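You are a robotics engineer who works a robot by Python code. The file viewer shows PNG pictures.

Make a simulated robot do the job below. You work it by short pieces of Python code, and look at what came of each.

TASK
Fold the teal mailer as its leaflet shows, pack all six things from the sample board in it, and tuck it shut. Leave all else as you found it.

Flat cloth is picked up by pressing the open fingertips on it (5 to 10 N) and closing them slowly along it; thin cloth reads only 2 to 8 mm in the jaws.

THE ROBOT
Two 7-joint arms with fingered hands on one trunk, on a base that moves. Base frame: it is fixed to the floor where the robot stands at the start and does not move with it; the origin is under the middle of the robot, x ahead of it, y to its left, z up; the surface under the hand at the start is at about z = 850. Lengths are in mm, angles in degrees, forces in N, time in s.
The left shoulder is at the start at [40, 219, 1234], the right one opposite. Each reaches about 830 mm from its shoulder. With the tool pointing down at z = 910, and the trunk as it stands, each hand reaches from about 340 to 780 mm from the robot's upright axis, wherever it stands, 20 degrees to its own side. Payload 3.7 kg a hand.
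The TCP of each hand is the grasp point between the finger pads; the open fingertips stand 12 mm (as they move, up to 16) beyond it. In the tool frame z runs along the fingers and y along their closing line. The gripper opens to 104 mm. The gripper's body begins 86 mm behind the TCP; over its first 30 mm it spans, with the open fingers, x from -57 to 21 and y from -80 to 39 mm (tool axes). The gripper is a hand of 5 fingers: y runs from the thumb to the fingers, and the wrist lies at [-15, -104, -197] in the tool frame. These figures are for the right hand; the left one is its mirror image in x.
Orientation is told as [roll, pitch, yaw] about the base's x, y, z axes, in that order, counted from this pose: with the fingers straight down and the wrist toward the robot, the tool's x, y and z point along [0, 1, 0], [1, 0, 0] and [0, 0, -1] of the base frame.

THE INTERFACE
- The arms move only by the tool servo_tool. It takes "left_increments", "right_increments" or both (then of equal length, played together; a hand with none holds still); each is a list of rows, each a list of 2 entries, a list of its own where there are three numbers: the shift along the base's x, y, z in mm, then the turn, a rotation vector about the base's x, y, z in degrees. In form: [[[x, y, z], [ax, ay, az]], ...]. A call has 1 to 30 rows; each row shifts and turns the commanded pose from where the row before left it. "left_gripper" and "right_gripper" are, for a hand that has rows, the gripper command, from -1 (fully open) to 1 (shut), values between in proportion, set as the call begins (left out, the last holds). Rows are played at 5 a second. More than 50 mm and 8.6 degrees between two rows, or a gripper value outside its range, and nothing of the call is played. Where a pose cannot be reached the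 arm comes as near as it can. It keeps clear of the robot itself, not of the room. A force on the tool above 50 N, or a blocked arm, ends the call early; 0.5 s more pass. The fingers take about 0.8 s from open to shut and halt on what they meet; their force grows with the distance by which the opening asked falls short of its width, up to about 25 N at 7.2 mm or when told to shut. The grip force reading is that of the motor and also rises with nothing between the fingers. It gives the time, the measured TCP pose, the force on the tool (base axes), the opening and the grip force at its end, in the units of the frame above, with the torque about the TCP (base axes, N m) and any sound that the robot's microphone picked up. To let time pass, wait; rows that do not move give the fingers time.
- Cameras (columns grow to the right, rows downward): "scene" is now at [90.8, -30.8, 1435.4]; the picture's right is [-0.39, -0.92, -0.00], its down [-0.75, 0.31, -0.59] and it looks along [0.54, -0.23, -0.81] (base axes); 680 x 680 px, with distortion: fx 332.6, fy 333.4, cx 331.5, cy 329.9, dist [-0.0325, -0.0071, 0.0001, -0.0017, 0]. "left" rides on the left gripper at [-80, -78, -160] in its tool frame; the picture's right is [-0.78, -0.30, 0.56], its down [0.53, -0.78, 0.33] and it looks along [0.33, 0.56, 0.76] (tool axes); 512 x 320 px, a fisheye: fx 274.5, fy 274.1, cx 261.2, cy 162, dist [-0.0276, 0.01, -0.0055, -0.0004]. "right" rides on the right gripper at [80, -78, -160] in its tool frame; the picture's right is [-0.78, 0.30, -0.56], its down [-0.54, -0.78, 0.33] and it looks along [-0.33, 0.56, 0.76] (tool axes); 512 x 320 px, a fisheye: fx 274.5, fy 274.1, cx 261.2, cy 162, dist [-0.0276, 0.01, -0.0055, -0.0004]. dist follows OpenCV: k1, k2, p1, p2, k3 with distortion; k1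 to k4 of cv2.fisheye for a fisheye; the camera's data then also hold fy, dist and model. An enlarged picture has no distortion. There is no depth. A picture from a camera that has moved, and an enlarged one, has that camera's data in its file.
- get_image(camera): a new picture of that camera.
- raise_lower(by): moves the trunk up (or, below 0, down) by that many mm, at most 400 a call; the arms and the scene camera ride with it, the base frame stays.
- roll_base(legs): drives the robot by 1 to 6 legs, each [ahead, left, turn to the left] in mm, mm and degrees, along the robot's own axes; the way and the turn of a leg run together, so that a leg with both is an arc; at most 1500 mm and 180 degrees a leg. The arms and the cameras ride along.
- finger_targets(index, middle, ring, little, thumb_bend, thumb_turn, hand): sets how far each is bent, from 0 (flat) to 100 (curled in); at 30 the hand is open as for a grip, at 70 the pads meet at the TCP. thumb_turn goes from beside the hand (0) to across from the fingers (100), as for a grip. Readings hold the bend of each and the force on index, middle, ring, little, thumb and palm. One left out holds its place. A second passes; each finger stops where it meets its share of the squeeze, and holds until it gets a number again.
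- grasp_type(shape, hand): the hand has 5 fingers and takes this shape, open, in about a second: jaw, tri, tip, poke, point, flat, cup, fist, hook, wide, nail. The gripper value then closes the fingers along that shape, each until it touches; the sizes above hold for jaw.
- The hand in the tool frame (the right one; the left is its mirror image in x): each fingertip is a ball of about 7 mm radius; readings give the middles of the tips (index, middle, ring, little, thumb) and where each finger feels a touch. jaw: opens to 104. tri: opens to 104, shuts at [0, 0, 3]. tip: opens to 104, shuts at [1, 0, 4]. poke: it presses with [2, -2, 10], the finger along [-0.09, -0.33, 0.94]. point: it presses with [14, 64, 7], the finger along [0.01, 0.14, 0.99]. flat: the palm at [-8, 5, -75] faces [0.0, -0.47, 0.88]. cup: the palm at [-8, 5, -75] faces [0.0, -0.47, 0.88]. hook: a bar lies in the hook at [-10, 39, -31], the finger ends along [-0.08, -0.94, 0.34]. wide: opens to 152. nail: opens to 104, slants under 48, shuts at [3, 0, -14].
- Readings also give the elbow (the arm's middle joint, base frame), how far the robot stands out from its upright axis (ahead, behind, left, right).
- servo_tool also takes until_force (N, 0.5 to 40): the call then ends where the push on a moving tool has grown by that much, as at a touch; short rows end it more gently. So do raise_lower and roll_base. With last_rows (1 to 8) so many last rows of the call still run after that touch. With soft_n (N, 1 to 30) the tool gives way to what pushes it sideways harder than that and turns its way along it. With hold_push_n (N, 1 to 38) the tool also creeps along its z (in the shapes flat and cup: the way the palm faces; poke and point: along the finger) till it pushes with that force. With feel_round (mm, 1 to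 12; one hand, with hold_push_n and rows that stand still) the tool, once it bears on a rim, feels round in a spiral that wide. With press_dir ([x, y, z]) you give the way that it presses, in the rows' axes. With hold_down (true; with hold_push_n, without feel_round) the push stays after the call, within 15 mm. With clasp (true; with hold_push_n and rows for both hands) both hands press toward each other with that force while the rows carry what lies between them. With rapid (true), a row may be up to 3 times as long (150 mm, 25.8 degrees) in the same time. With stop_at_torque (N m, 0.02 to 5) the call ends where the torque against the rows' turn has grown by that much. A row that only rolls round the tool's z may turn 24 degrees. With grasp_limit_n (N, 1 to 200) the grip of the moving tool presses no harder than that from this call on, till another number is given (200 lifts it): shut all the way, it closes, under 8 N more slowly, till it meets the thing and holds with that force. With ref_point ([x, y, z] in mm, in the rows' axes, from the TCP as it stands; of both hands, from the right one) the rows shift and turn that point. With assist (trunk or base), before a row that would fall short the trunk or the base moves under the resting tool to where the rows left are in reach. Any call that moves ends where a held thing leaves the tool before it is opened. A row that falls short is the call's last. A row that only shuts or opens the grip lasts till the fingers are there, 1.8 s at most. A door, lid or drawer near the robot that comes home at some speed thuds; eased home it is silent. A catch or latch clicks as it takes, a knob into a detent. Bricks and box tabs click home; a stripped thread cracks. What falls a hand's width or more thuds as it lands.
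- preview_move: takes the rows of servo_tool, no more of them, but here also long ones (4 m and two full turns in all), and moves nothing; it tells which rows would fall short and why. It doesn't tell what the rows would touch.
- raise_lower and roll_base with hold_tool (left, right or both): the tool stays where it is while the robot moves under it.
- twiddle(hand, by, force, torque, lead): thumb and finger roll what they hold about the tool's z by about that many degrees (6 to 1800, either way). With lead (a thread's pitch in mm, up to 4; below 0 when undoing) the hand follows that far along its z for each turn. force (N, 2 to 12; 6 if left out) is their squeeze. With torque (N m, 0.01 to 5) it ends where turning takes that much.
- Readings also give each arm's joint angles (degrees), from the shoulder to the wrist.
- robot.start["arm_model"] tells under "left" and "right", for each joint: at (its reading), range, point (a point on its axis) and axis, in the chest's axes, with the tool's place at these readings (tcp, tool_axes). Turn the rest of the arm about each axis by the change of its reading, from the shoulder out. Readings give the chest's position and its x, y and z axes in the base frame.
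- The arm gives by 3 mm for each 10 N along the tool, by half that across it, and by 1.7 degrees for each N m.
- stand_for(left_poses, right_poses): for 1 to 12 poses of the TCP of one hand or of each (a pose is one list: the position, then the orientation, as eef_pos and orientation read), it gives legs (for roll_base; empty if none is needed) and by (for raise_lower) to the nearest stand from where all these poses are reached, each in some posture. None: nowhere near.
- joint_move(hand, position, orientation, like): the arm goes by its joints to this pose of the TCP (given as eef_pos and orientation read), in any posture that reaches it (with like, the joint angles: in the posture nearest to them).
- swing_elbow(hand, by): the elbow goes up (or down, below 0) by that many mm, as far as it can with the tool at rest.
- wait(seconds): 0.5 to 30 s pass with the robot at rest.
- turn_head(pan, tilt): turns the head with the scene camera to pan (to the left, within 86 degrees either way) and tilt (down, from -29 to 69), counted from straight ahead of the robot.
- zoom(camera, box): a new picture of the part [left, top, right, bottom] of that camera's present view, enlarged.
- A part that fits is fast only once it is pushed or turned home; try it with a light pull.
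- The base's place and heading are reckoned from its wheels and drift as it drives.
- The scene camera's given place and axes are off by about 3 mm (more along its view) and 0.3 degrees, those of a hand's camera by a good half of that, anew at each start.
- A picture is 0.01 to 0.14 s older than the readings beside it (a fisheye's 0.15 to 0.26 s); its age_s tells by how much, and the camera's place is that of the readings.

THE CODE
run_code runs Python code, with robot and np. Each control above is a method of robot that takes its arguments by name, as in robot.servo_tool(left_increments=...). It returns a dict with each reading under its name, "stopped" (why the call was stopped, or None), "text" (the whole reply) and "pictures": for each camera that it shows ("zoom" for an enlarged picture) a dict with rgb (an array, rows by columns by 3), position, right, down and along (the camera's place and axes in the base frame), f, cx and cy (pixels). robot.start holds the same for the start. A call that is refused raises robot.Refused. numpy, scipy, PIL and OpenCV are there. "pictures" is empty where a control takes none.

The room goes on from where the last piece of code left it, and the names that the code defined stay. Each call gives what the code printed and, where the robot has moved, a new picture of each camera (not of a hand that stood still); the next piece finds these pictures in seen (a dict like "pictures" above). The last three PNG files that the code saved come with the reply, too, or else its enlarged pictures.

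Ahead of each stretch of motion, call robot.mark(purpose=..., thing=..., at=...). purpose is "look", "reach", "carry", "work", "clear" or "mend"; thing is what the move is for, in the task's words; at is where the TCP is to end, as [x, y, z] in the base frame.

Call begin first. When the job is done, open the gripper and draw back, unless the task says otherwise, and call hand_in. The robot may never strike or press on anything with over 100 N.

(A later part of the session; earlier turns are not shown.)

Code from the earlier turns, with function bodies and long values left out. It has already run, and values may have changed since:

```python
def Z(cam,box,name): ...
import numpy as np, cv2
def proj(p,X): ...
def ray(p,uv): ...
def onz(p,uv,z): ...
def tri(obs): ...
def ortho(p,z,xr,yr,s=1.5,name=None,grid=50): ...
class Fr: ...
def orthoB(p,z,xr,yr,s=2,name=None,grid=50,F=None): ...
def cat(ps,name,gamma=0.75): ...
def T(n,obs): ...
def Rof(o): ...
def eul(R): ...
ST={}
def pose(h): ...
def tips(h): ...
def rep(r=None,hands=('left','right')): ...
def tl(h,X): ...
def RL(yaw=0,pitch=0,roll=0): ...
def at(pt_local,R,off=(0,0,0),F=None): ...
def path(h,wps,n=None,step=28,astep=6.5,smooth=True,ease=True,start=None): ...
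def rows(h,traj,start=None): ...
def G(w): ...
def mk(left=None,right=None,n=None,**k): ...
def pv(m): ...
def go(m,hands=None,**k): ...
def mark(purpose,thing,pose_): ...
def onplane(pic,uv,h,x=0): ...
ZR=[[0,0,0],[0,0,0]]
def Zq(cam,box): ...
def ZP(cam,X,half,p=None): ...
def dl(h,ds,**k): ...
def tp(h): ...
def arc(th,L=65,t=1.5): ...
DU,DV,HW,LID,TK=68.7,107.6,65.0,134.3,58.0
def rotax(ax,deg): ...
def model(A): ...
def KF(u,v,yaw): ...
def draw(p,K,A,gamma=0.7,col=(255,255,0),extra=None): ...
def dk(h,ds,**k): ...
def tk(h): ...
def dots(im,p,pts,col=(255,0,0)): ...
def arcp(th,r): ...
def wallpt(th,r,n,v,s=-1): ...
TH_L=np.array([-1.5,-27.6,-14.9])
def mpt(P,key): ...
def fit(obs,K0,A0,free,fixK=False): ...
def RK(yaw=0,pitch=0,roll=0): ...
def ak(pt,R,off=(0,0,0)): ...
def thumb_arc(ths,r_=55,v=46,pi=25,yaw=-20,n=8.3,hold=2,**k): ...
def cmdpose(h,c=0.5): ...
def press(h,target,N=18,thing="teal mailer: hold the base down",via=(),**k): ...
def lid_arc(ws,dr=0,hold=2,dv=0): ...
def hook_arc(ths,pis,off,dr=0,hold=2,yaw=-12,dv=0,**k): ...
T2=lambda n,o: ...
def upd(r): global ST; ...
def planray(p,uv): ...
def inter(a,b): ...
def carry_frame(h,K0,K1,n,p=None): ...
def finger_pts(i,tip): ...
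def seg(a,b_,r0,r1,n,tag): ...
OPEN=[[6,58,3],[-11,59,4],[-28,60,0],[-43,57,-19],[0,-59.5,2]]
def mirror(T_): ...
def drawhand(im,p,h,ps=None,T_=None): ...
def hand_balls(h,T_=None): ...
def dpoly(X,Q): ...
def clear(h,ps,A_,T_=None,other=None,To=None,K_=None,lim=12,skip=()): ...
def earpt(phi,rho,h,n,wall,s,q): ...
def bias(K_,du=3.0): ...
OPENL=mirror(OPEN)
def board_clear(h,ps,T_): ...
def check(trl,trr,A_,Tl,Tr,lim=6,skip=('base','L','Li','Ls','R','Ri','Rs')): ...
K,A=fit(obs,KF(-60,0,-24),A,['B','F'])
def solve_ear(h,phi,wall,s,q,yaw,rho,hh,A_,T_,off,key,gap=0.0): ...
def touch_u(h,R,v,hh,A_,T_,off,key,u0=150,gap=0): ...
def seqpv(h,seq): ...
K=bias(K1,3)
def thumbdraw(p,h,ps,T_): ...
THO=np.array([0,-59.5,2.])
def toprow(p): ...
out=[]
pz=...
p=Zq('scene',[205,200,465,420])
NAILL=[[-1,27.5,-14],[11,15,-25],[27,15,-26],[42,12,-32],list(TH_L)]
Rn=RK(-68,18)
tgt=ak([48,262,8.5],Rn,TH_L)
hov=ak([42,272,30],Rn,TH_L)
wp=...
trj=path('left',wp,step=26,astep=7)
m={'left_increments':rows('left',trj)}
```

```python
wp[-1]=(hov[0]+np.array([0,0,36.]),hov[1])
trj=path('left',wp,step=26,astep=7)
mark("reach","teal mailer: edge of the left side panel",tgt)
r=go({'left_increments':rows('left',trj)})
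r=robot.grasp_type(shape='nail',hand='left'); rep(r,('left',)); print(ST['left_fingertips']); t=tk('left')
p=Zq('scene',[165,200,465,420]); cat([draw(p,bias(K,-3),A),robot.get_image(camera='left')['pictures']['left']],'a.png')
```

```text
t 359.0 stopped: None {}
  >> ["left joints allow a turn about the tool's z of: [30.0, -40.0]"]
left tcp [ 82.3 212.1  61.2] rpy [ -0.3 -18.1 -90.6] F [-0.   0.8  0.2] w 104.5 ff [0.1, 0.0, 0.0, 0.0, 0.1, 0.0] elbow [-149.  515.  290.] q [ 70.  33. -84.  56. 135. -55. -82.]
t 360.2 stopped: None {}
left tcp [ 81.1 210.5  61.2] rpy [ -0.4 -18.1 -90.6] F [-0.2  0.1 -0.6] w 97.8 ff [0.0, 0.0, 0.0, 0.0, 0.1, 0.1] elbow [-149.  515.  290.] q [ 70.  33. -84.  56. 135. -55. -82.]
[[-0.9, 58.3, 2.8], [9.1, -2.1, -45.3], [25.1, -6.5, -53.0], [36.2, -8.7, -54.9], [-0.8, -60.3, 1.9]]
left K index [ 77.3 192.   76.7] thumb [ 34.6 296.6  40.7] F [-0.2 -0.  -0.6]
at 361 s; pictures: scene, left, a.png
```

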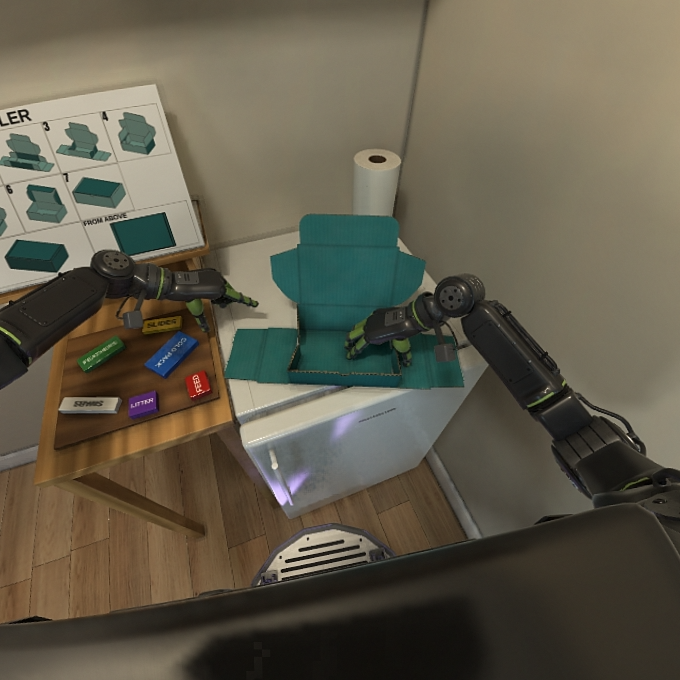

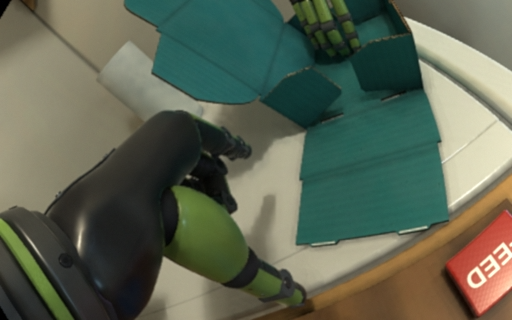

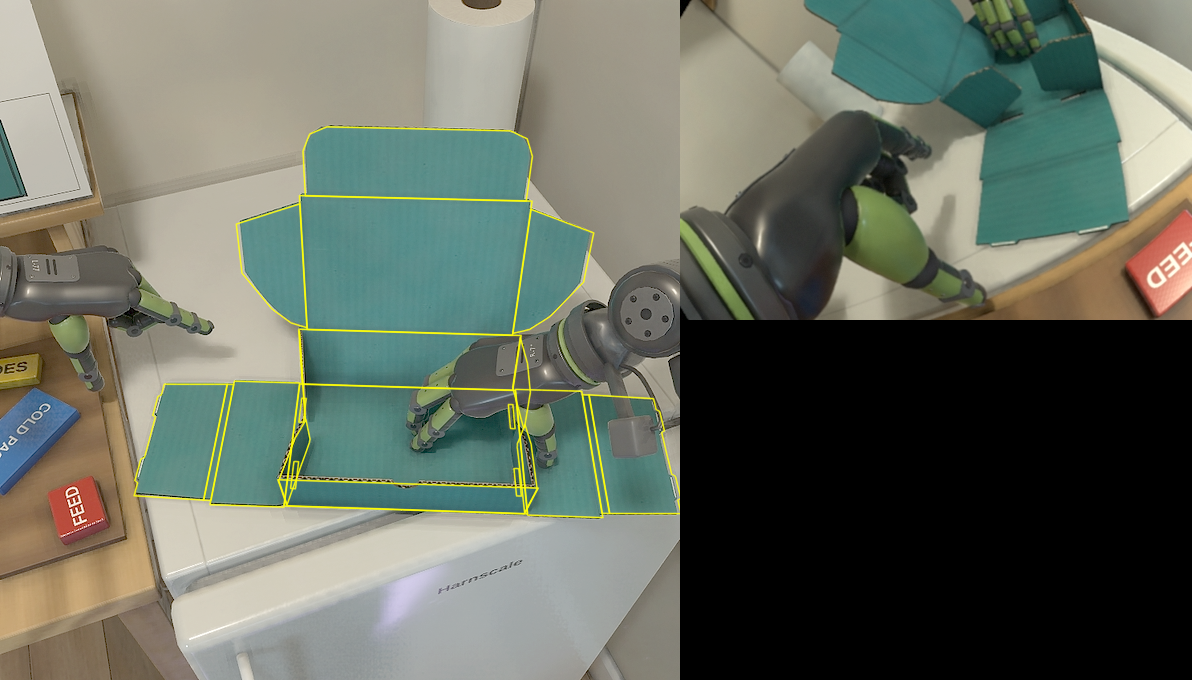

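```python
A.update(F=82,B=74)
trj=path('left',[ak([44,268,40],Rn,TH_L),ak([47,264,18],Rn,TH_L),ak([48,261,9],Rn,TH_L)],step=12)
r=go({'left_increments':rows('left',trj)},left_gripper=G(40)); print(ST['left_fingertips']); tk('left')
pl0=Zq('left',[230,180,390,300])
pR,RR=pose('right'); th=tips('right')[4]
ax=RR@np.array([1,0,0.])
# lift the fingers: turn about the thumb tip, about the tool's x
sgn=np.sign((np.cross(ax,tips('right')[1]-th))[2]); rv=ax*sgn*1.5
mark("work","teal mailer: tip the blank so that the left panel's edge lifts",pR)
r=go({'right_increments':[[[0,0,0],[float(x) for x in rv]]]*5+[ZR]*2},hold_push_n=12,hold_down=True,ref_point=[float(x) for x in th-pR]); tk('right')
pl1=Zq('left',[230,180,390,300]); p=Zq('scene',[195,290,305,400])
cat([pl0,pl1,p],'a.png')
```

```text
t 365.5 stopped: None {}
  >> ["left joints allow a turn about the tool's z of: [20.0, -50.0]"]
left tcp [ 79.9 197.9   3.3] rpy [  0.4 -17.7 -90.7] F [ 0.9 -0.5  2.4] w 40.9 ff [0.0, 0.0, 0.0, 0.0, 2.5, 0.0] elbow [-149.  485.  261.] q [ 65.  27. -84.  47. 137. -54. -90.]
[[-0.8, 26.6, -13.8], [9.1, -3.5, -47.2], [24.8, -5.9, -54.7], [37.2, -8.4, -60.6], [-0.9, -27.8, -15.3]]
left K index [ 67.9 212.4  24.5] thumb [ 48.1 260.8   9.4] F [ 1.  -0.1  2.4]
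t 368.0 stopped: None {}
  >> ["right joints allow a turn about the tool's z of: [130.0, -150.0]"]
right tcp [-101.6  -54.5   19.2] rpy [-0.3 -8.3 59.5] F [-1.1  0.1 14. ] w 94.5 ff [0.0, 0.1, 0.0, 0.0, 14.0, 0.0] elbow [-440. -212.  145.] q [ 20.  35. -19.  98.  74. -74. -50.]
right K index [ -7.1 -11.4  25. ] thumb [ -16.  -127.2   10.2] F [-1.1 -0.4 14. ]
at 369 s; pictures: scene, right, left, a.png
```

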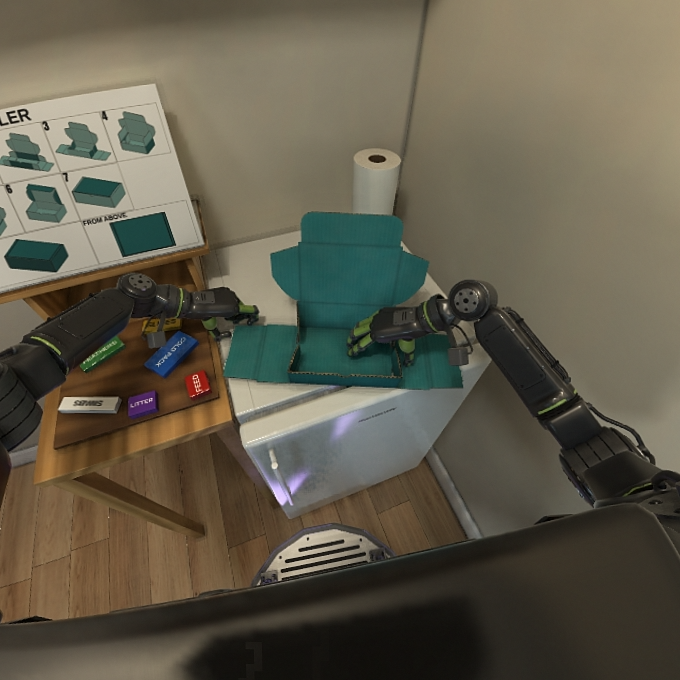

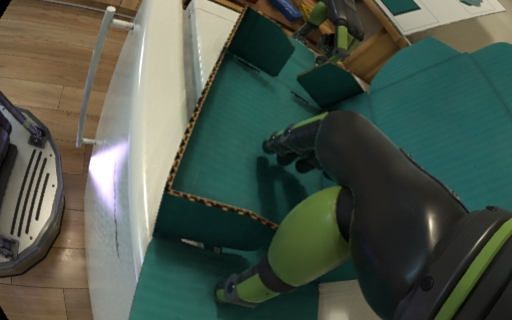

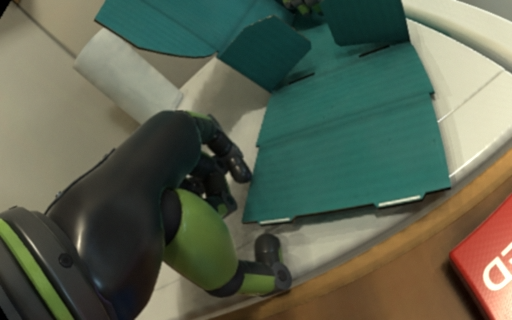

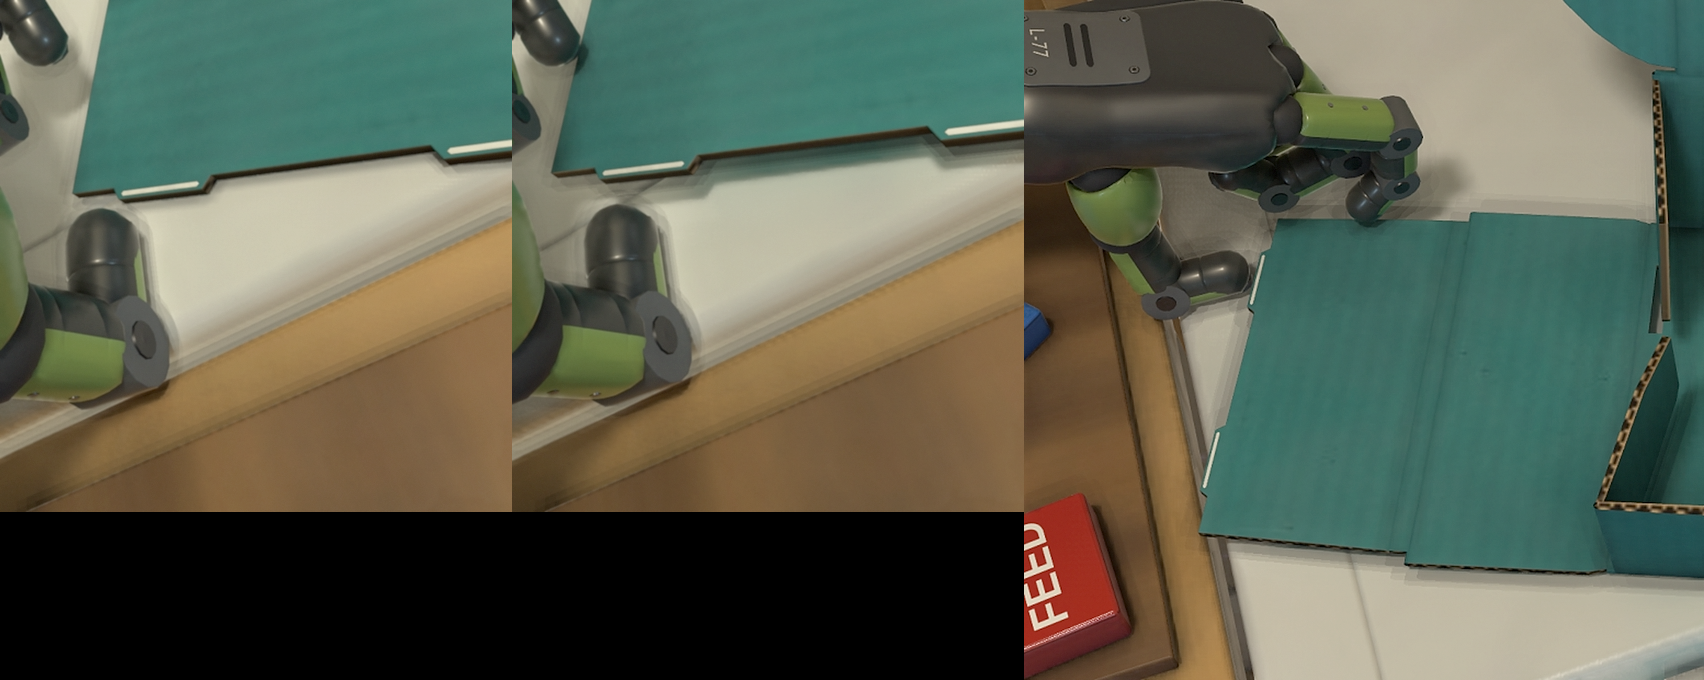

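```python
for a,b in (((76,193),(41,174)),((209,177),(184,155)),((434,147),(417,127))):
    X0=onz(pl0,a,850+2.6); o,d=ray(pl1,b)
    # nearest point on the ray to the vertical through X0
    t=((X0-o)[:2]@d[:2])/(d[:2]@d[:2]); X1=o+t*d
    print(np.round(K.l(X0),1),np.round(K.l(X1),1))
th=tips('left')[4]; print(proj(pl1,th),proj(p,th))
rep(None,('left',))
X,e=tri([(pl1,(41,174)),(p,(1279-1024,221))]); print(K.l(X),e)
X,e=tri([(pl1,(619-512,238)),(p,(1232-1024,271))]); print('thumb',K.l(X),e,K.l(th))
```

```text
[ 68.8 245.    2.6] [ 69.  245.3  15.9]
[ 28.3 245.7   2.6] [ 27.9 245.2  13.5]
[-20.7 246.    2.6] [-20.8 245.9  11.3]
[120.92749424 233.63573518] [196.3613302  260.49347586]
left tcp [ 79.7 197.5   3.1] rpy [  0.4 -17.7 -90.8] F [ 0.3 -0.7  3.2] w 40.9 ff [0.0, 0.0, 0.1, 0.0, 3.0, 0.0] elbow [-150.  484.  264.] q [ 65.  27. -84.  47. 137. -54. -90.]
[ 67.38070099 243.57312292  11.90738433] [4.1335967236543825, 4.1335967236545255]
thumb [ 50.00827921 258.33524682   3.31373874] [3.605459130910447, 3.6054591309106314] [ 45.70516491 259.70002271   9.14049219]
at 369 s; pictures: none, as the robot has not moved
```

```python
mark("reach","teal mailer: under the edge of the left side panel",ak([45,250,9],Rn,TH_L))
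r=dk('left',[[0,-2.5,0.3],[0,-2.5,0],[0,-2,0],[0,0,0],[0,0,0]]); tk('left'); tk('right')
pl2=Zq('left',[230,180,390,300]); p=Zq('scene',[205,305,265,365])
cat([pl1,pl2,p],'a.png')
```

```text
t 371.4 stopped: None {}
  >> ["left joints allow a turn about the tool's z of: [20.0, -50.0]"]
left tcp [ 77.5 194.1   3.2] rpy [  0.4 -17.4 -90.8] F [1.4 0.9 3.4] w 41.8 ff [0.0, 0.0, 0.1, 0.0, 3.4, 0.0] elbow [-148.  483.  260.] q [ 65.  27. -84.  48. 136. -53. -89.]
left K index [ 67.1 207.9  24.3] thumb [ 42.3 255.   10. ] F [0.9 1.4 3.4]
right K index [ -7.4 -11.3  25.2] thumb [ -15.8 -129.1    9.5] F [-0.8 -1.  11.9]
at 373 s; pictures: scene, left, a.png
```

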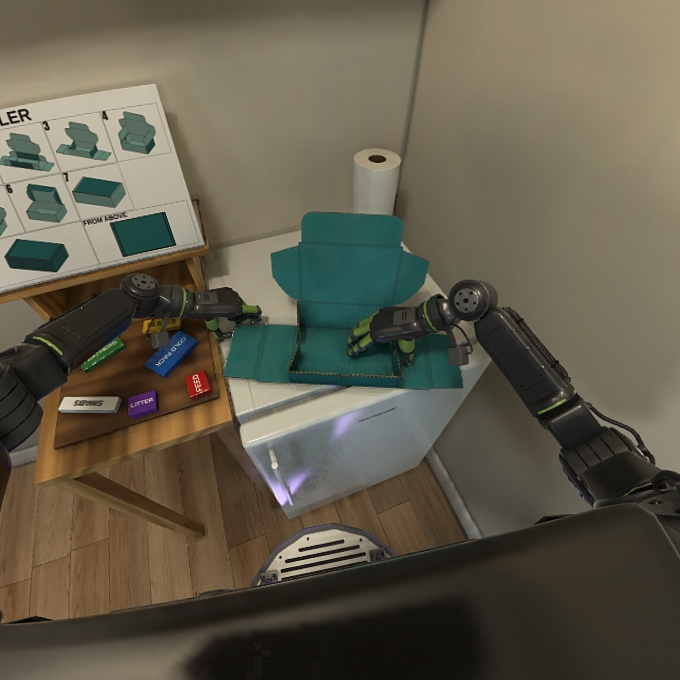

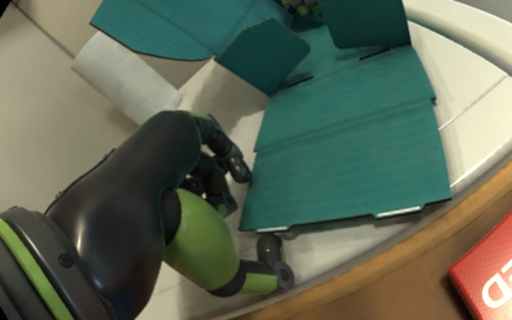

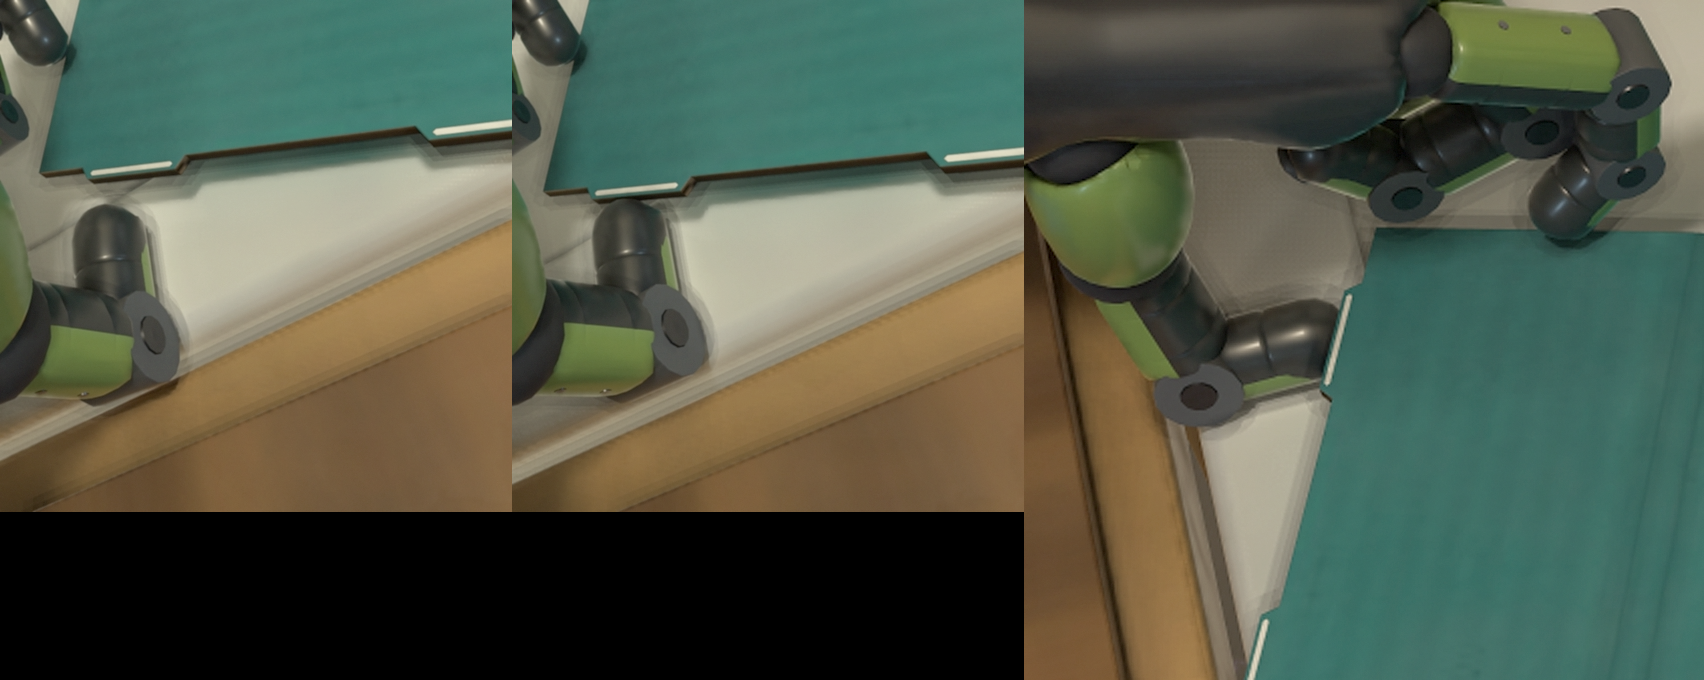

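```python
r=dk('left',[[0.5,-2.2,0.3],[0.5,-2.2,0.4],[0,0,0],[0,0,0]]); tk('left'); tk('right'); print(ST.get('left_touch'))
pl3=Zq('left',[230,180,390,300]); p=Zq('scene',[205,305,265,365])
cat([pl2,pl3,p],'a.png')
```

```text
t 375.7 stopped: None {}
  >> ["left joints allow a turn about the tool's z of: [20.0, -50.0]"]
left tcp [ 75.9 188.6   3.8] rpy [  0.3 -17.8 -90.9] F [-0.1  0.9  2.1] w 41.1 ff [0.4, 0.0, 0.0, 0.0, 2.2, 0.0] elbow [-150.  484.  261.] q [ 65.  27. -84.  48. 136. -53. -88.]
left K index [ 67.7 202.3  25.1] thumb [ 46.  250.1   9.9] F [-0.5  0.8  2.1]
right K index [ -7.  -11.3  25.5] thumb [ -15.5 -129.     9.4] F [ 0.5 -0.6 12.5]
[[-5.2, 24.4, -6.2], None, None, None, [-1.2, -51.9, -11.8]]
at 377 s; pictures: scene, left, a.png
```

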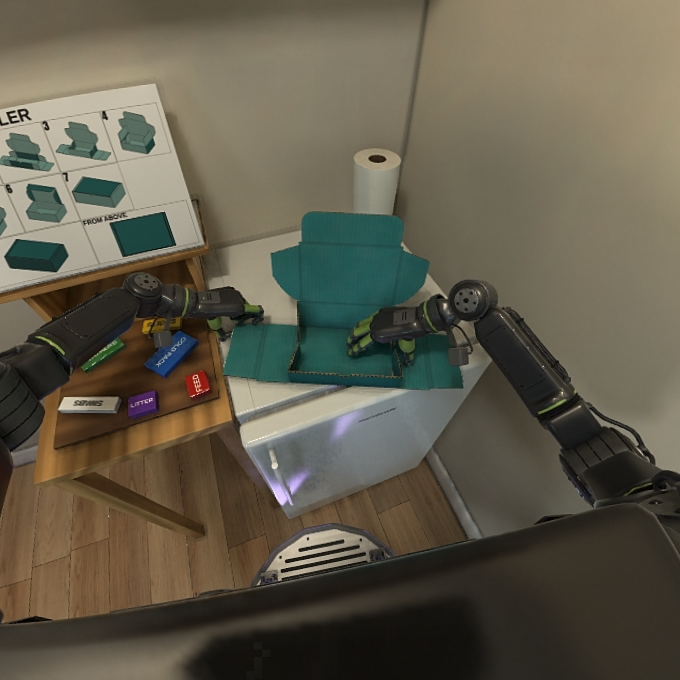

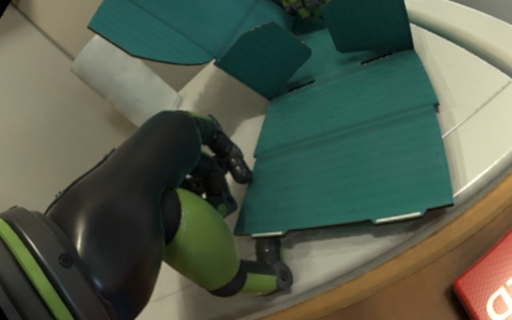

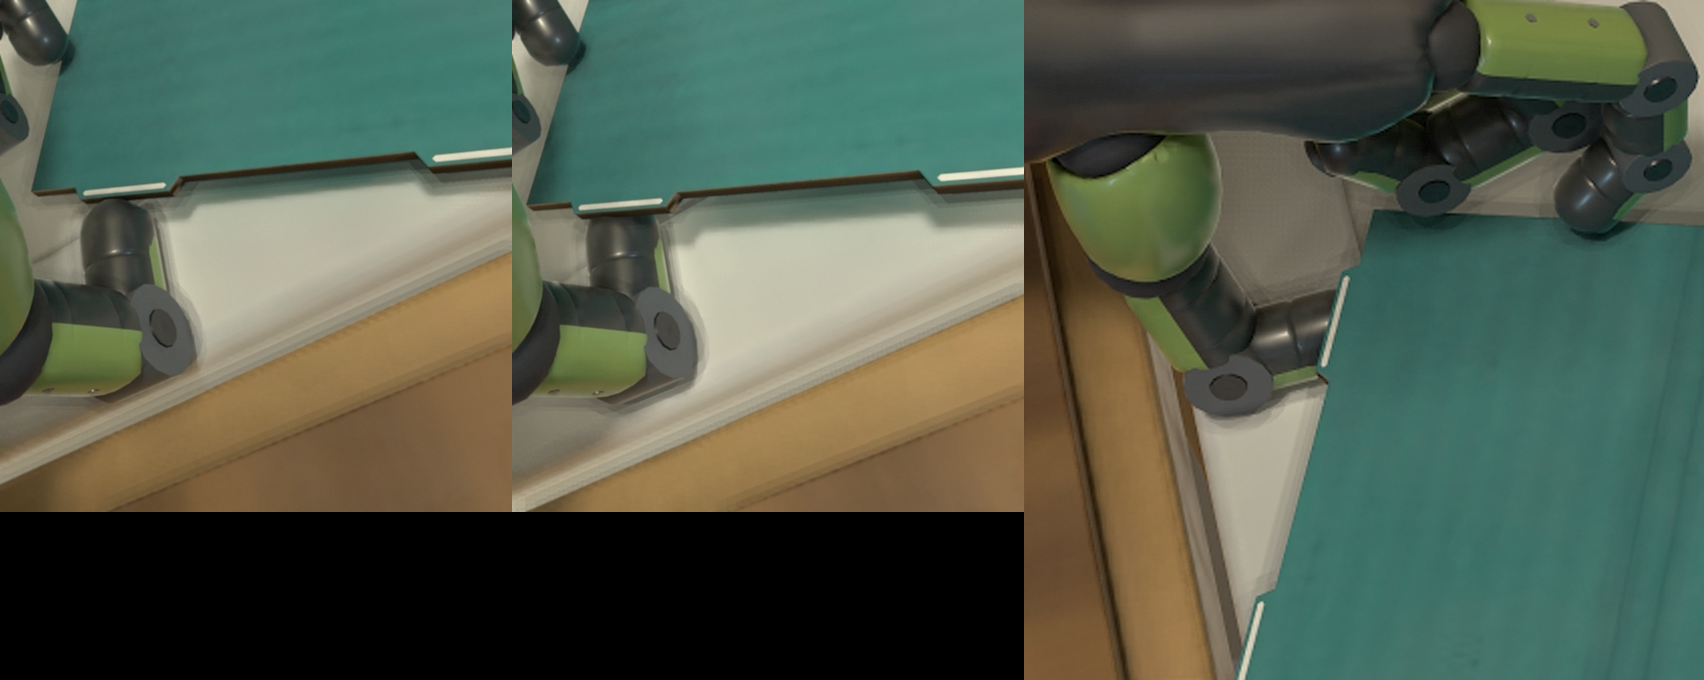

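```python
trj=path('left',[ak([41,242,13],RK(-71,23),TH_L),ak([22,233,17],RK(-76,25),TH_L)],step=7)
m={'left_increments':rows('left',trj)}; pv(m)
r=go(m); tk('left'); print(ST.get('left_touch'))
pR,RR=pose('right'); th=tips('right')[4]
mark("work","teal mailer: hold the base down",pR-np.array([0,0,8.]))
r=go({'right_increments':[[[0,0,0],[float(x) for x in -rv*1.25]]]*5+[ZR]*2},hold_push_n=20,hold_down=True,ref_point=[float(x) for x in th-pR]); tk('right'); rep(None,('left',))
pl3=Zq('left',[200,100,460,300]); p=Zq('scene',[185,270,445,420])
cat([pl3,p],'a.png')
```

```text
8 rows: every row is in reach
left fingertips at the last pose, as now bent (base frame): [[551.0, -30.0, 890.0], [572.0, 8.0, 906.0], [589.0, 10.0, 912.0], [602.0, 10.0, 917.0], [562.0, 20.0, 867.0]]
t 381.3 stopped: None {}
  >> ["left joints allow a turn about the tool's z of: [30.0, -70.0]"]
left tcp [ 40.1 180.7  16.1] rpy [ -0.1 -24.9 -98.7] F [ 0.7 -0.4 -0.4] w 40.1 ff [0.1, 0.1, 0.0, 0.0, 0.3, 0.0] elbow [-157.  493.  255.] q [ 62.  28. -81.  50. 141. -60. -96.]
left K index [ 34.4 183.1  39.8] thumb [ 20.8 231.1  17.8] F [ 0.8 -0.1 -0.4]
[None, None, None, None, [-3.0, -24.4, -20.7]]
t 383.2 stopped: None {}
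  >> ["right joints allow a turn about the tool's z of: [140.0, -150.0]"]
right tcp [-99.2 -53.4  12. ] rpy [-0.7 -1.2 59.5] F [-2.8 -3.8 19.6] w 94.0 ff [0.1, 13.7, 0.0, 0.0, 6.4, 0.1] elbow [-425. -210.  149.] q [ 24.  34. -24.  97.  67. -77. -45.]
right K index [-5.3 -9.2 10.5] thumb [ -16.2 -126.1   10.3] F [-1.2 -4.6 19.6]
left tcp [ 39.6 180.9  16.2] rpy [ -0.1 -24.9 -98.8] F [ 0.1 -0.3  0.1] w 40.1 ff [0.0, 0.0, 0.0, 0.1, 0.5, 0.1] elbow [-156.  490.  252.] q [ 62.  28. -81.  50. 141. -60. -97.]
at 384 s; pictures: scene, right, left, a.png
```

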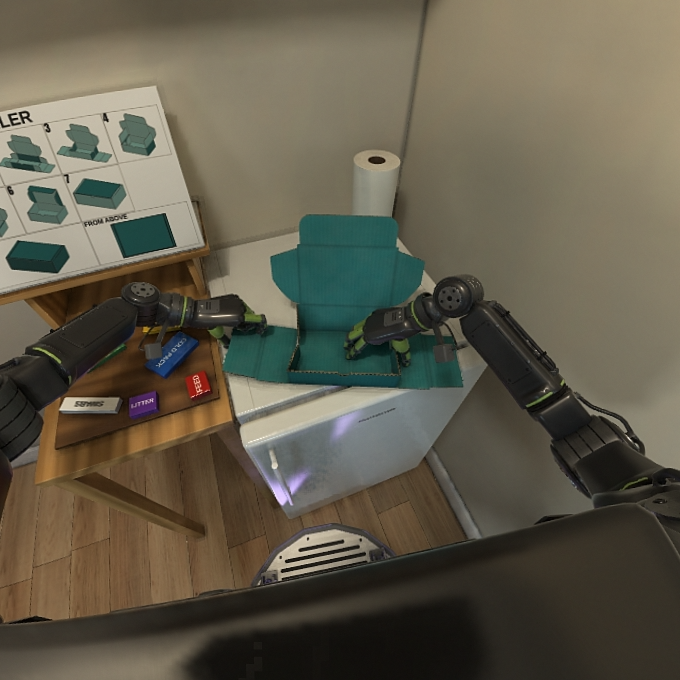

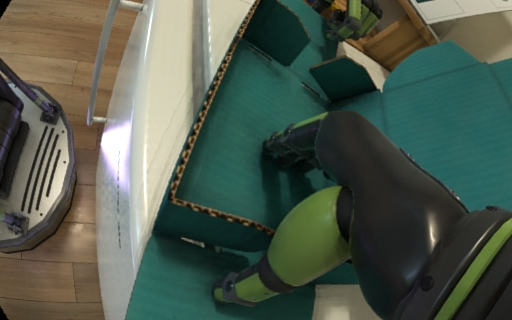

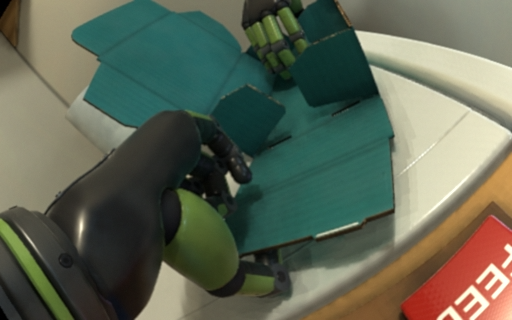

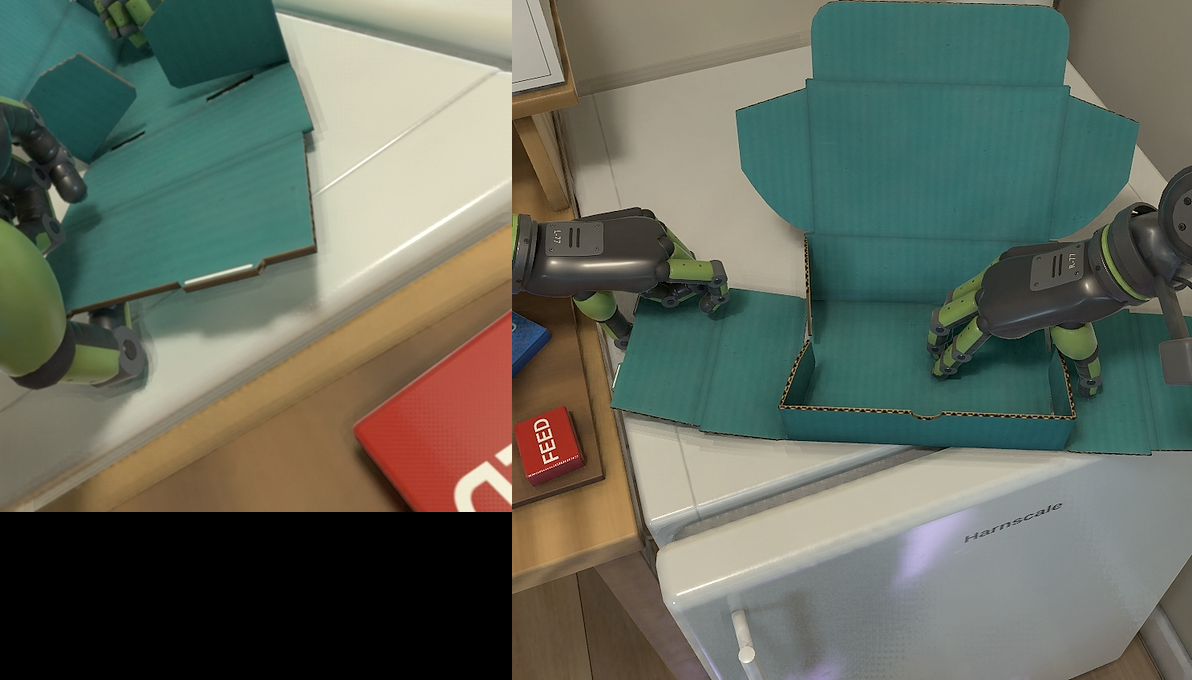

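```python
def sidept(th,rho,n,u,q=1):
    t=np.radians(th); return np.array([u,q*(DV+rho*np.cos(t)+n*np.sin(t)),1.3+rho*np.sin(t)-n*np.cos(t)])
ths=[15,19,24,30,36,42,48,53]
trj=[ak(sidept(t,124,9.5,21-5*(t-12)/41),RK(-76-9*(t-12)/41,25),TH_L) for t in ths]
m={'left_increments':rows('left',trj)+[ZR]*2}; pv(m)
mark("work","teal mailer: fold the left side wall up",trj[-1])
r=go(m); tk('left'); tk('right'); print(ST.get('left_touch'))
pl=robot.get_image(camera='left')['pictures']['left']; p=Zq('scene',[185,250,445,420])
cat([draw(p,bias(K,-3),dict(A,L=50,Ls=3,Li=3)),draw(pl,K,dict(A,L=50,Ls=3,Li=3))],'a.png',1)
```

```text
10 rows: every row is in reach
left fingertips at the last pose, as now bent (base frame): [[519.0, -60.0, 966.0], [545.0, -26.0, 983.0], [562.0, -27.0, 989.0], [575.0, -29.0, 994.0], [538.0, -14.0, 944.0]]
t 389.2 stopped: None {}
  >> ["left joints allow a turn about the tool's z of: [40.0, -70.0]"]
left tcp [ 14.4 146.5  91.3] rpy [   0.5  -24.9 -108.1] F [ 0.4  1.1 -0.2] w 40.1 ff [0.0, 0.0, 0.1, 0.1, 1.0, 0.0] elbow [-145.  490.  282.] q [ 68.  28. -80.  60. 137. -64. -88.]
left K index [ 20.9 141.2 115. ] thumb [ 15.  191.5  93.5] F [-0.1  1.1 -0.2]
right K index [-7.2 -9.3 12.5] thumb [ -17.3 -126.1   10. ] F [-2.  -5.4 21.3]
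[None, None, None, None, [-4.8, -21.4, -15.8]]
at 390 s; pictures: scene, left, a.png
```

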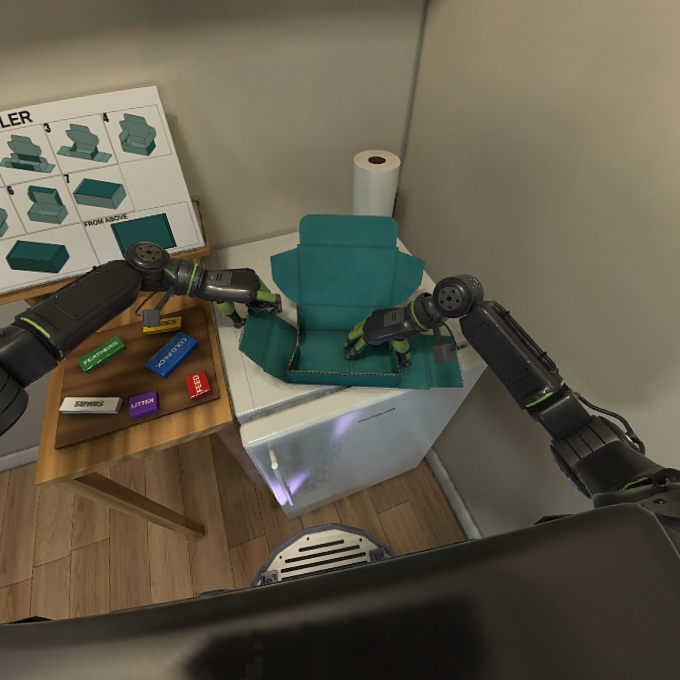

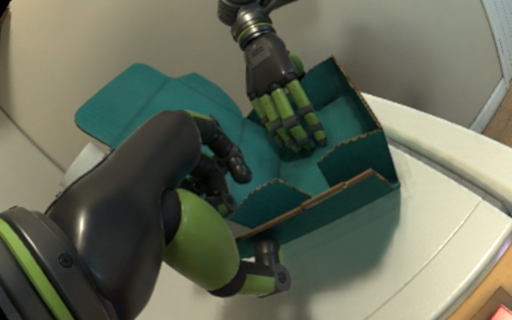

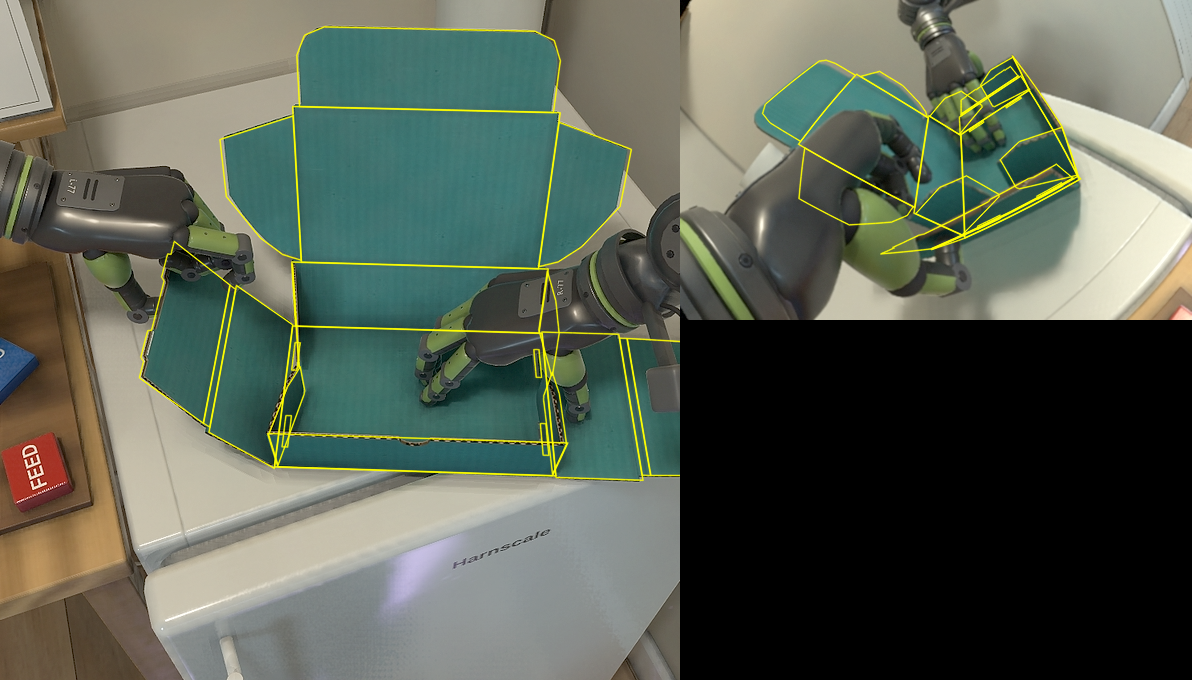

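```python
PIN=np.array([0,0,-14.])
def innerpt(th,psi,rho,n,u,q=1,bs=None):
    "point at rho from the outer spine crease along the inner wall; n outside of it"
    t=np.radians(th); s=np.radians(psi); m_=s if bs is None else t+np.radians(bs)
    v=DV+65.8*np.cos(t)+6.5*np.cos(m_)+(rho-6.5)*np.cos(s)+n*np.sin(s); w=1.3+65.8*np.sin(t)+6.5*np.sin(m_)+(rho-6.5)*np.sin(s)-n*np.cos(s)
    return np.array([u,q*v,w])
TN=np.array(ST['left_fingertips']); TN[0,1]=8; TN[4,1]=-8
pp=K.l(pose('left')[0]+pose('left')[1]@PIN); print(pp,np.hypot(pp[1]-DV,pp[2]-1.3),np.degrees(np.arctan2(pp[2]-1.3,pp[1]-DV)))
pre=[]
for psi,th,pit in((66,58,22),(72,56,15),(80,55,7),(88,55,-1),(96,55,-9),(104,55,-16),(112,56,-22),(120,56,-28),(128,57,-34),(135,57,-38)):
    ps=ak(innerpt(th,psi,58,0,15),RK(-87,pit),PIN); pre.append(ps)
    Ae=dict(A,L=th,Ls=psi-th,Li=0)
    print(psi,np.round(K.l(ps[0]+ps[1]@PIN)),clear('left',ps,Ae,TN,To=OPEN,lim=8,skip=('base',)))
m={'left_increments':[ZR]*2+rows('left',pre)+[ZR]*2}; pv(m)
```

```text
[ 19.69320031 165.36483604 103.99813268] 117.82904029738168 60.643460088306725
66 [ 15. 166. 110.] {'Li': ('middle2', -5)}
72 [ 15. 162. 111.] {'Li': ('middle2', -4)}
80 [ 15. 155. 112.] {'Li': ('middle2', -4)}
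88 [ 15. 147. 113.] {'Li': ('middle2', -4)}
96 [ 15. 139. 113.] {'Li': ('middle2', -4)}
104 [ 15. 131. 111.] {'Li': ('middle2', -4)}
112 [ 15. 123. 110.] {'Li': ('middle2', -4)}
120 [ 15. 115. 106.] {'Li': ('middle2', -5)}
128 [ 15. 108. 102.] {'Li': ('middle2', -5)}
135 [ 15. 102.  97.] {'Li': ('middle2', -6)}
14 rows: every row is in reach
left fingertips at the last pose, as now bent (base frame): [[484.0, -109.0, 932.0], [495.0, -110.0, 977.0], [508.0, -119.0, 985.0], [517.0, -127.0, 990.0], [500.0, -69.0, 966.0]]
at 393 s; pictures: scene
```

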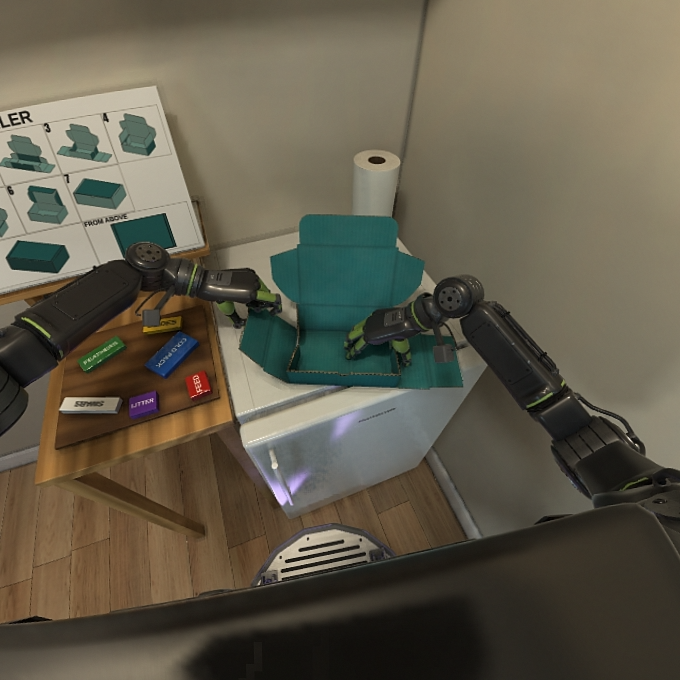

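```python
pre=[]
for psi,th,pit,uu,rho in((64,58,24,14,57),(65,58,23,9,61),(66,58,22,6,62),(72,56,15,6,62),(80,55,7,6,62),(88,55,-1,6,62),(96,55,-9,6,62),(104,55,-16,6,62),(112,56,-23,6,62),(120,56,-30,6,62),(128,57,-37,6,62),(135,57,-42,6,62)):
    ps=ak(innerpt(th,psi,rho,0,uu),RK(-87,pit),PIN); pre.append(ps)
    Ae=dict(A,L=th,Ls=psi-th,Li=0)
    print(psi,np.round(K.l(ps[0]+ps[1]@PIN)),clear('left',ps,Ae,TN,To=OPEN,lim=8,skip=('base',)))
seqpv('left',pre)
m={'left_increments':rows('left',pre[:3])+[ZR]}
mark("reach","teal mailer: pinch the left inner wall",pre[2])
r=go(m,left_gripper=G(14)); tk('left'); print(ST['left_fingertips'],ST.get('left_touch'))
pl=Zq('left',[170,110,400,290]); p=Zq('scene',[205,270,315,380]); pr=Zq('right',[270,0,400,80])
cat([pl,p,pr],'a.png')
```

```text
64 [ 14. 167. 108.] {'Li': ('middle2', -4)}
65 [  9. 168. 112.] {'Li': ('index3', -1)}
66 [  6. 168. 114.] {'Li': ('index3', -1)}
72 [  6. 164. 115.] {'Li': ('index3', -1)}
80 [  6. 156. 116.] {'Li': ('index3', -1)}
88 [  6. 148. 117.] {'Li': ('thumb3', 0)}
96 [  6. 139. 117.] {'Li': ('thumb3', -1)}
104 [  6. 130. 115.] {'Li': ('thumb3', -1)}
112 [  6. 121. 113.] {'Li': ('thumb3', -1)}
120 [  6. 113. 110.] {'Li': ('thumb3', -1)}
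128 [  6. 105. 105.] {'Li': ('thumb3', -1)}
135 [  6. 100. 100.] {'Li': ('thumb3', -1)}
every row is in reach
t 396.4 stopped: None {}
  >> ["left joints allow a turn about the tool's z of: [70.0, -50.0]"]
left tcp [  4.2 156.4 103. ] rpy [  -0.4  -22.4 -109.8] F [0.4 2.5 3.4] w 8.9 ff [8.7, 0.0, 0.0, 0.0, 10.0, 0.0] elbow [-142.  504.  294.] q [ 71.  30. -81.  64. 136. -65. -84.]
left K index [  2.2 166.2 122.1] thumb [  3.5 179.7 115.8] F [-0.6  2.4  3.4]
[[-5.0, 5.7, -18.3], [8.2, -4.5, -55.3], [24.0, -6.9, -61.8], [35.7, -7.9, -66.6], [-2.9, -9.2, -17.6]] [[-0.7, -0.1, -14.5], None, None, None, [0.0, -3.4, -13.0]]
at 398 s; pictures: scene, left, a.png
```

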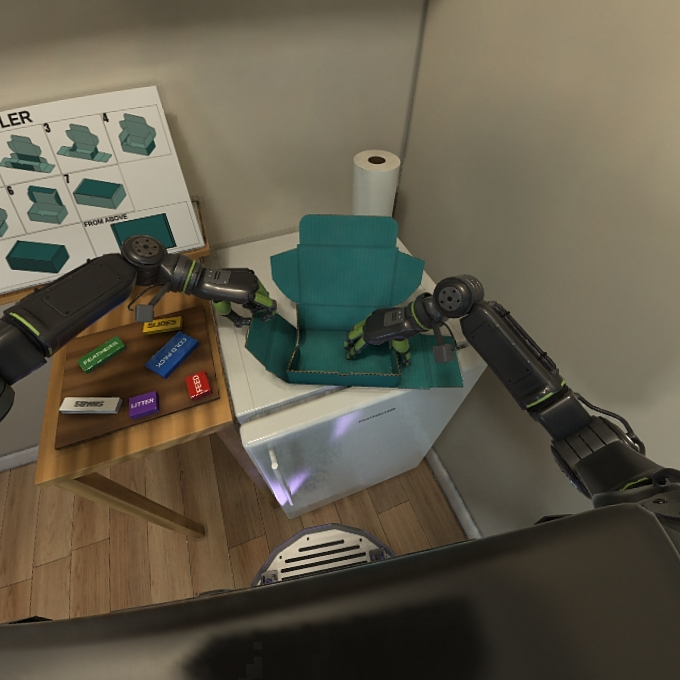

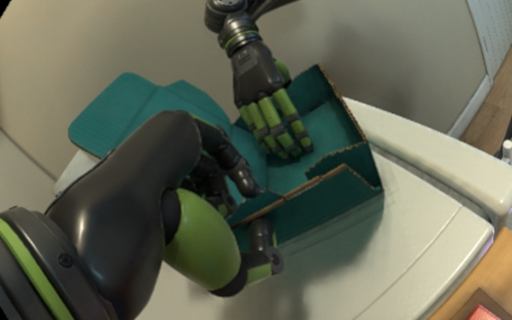

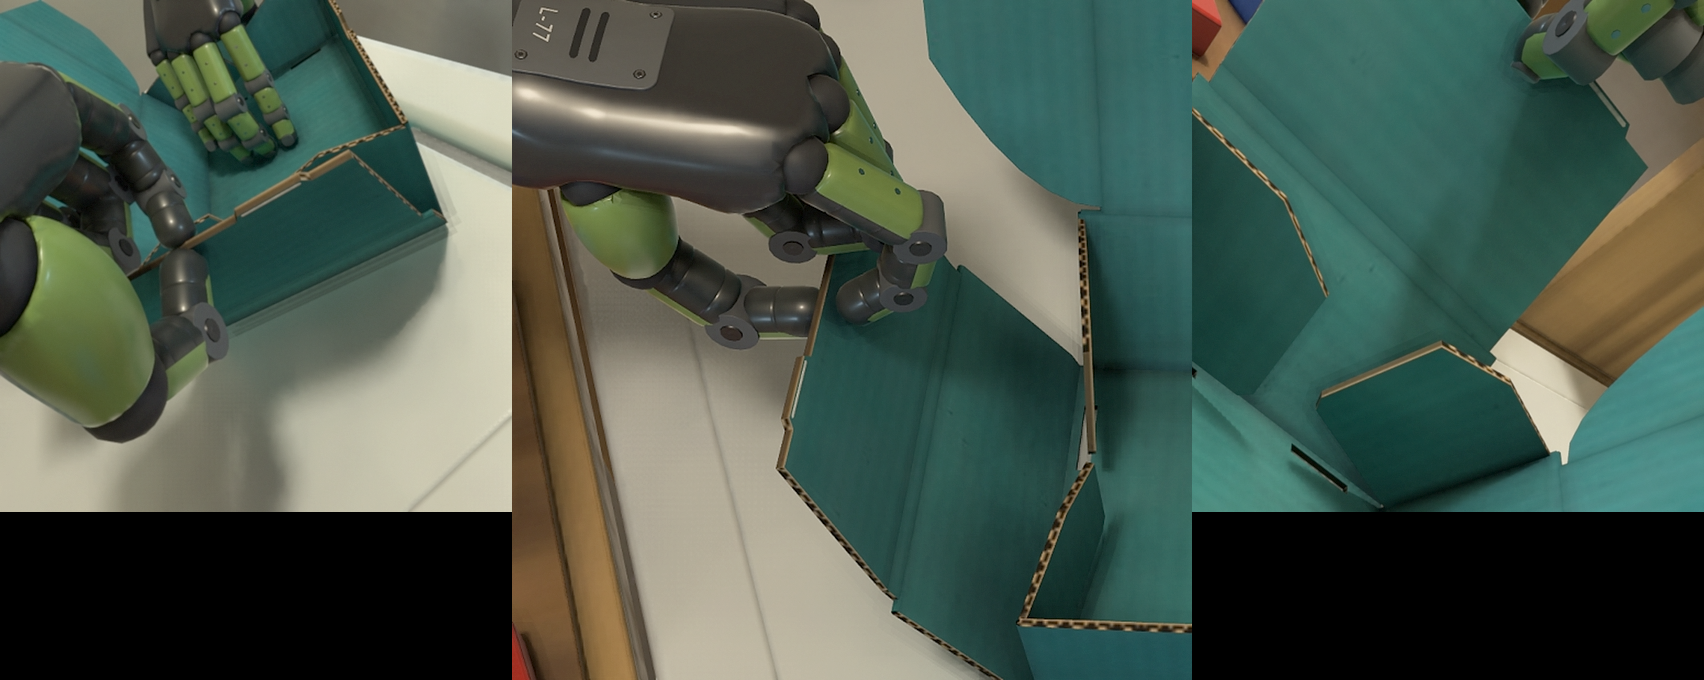

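```python
mark("work","teal mailer: bend the left inner wall in",pre[-1])
m={'left_increments':rows('left',pre[3:8],start=pre[2])+[ZR]}
r=go(m,left_gripper=G(6)); tk('left'); tk('right'); print(ST['left_fingertips'],ST.get('left_touch'))
pl=Zq('left',[170,110,400,290]); p=Zq('scene',[215,270,335,390]); pr=Zq('right',[230,0,400,110])
cat([pl,p,pr],'a.png')
```

```text
t 400.9 stopped: stopped in row 6 (left hand): the held thing left the tool; the commanded pose is now the measured one {}
  >> ["left joints allow a turn about the tool's z of: [50.0, -200.0]", 'stopped in row 6 (left hand): the held thing left the tool; the commanded pose is now the measured one']
left tcp [ -9.2 129.  103.5] rpy [  -0.3   15.6 -110. ] F [0.3 0.4 0.8] w 7.3 ff [0.1, 0.0, 0.0, 0.0, 0.9, 0.0] elbow [-118.  421.  388.] q [  91.   16. -104.   71.  112.  -63.  -50.]
left K index [  2.1 119.9 114. ] thumb [  1.6 142.3 120.3] F [0.1 0.5 0.8]
right K index [-5.3 -6.8 12.3] thumb [ -15.  -123.9   10.5] F [-1.3 -3.5 23.7]
[[-4.1, 10.8, -13.9], [8.9, -4.1, -50.2], [25.0, -6.4, -57.0], [36.8, -7.5, -63.4], [-3.4, -12.5, -13.9]] [None, None, None, None, [-3.6, -6.1, -16.1]]
at 403 s; pictures: scene, left, a.png
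```

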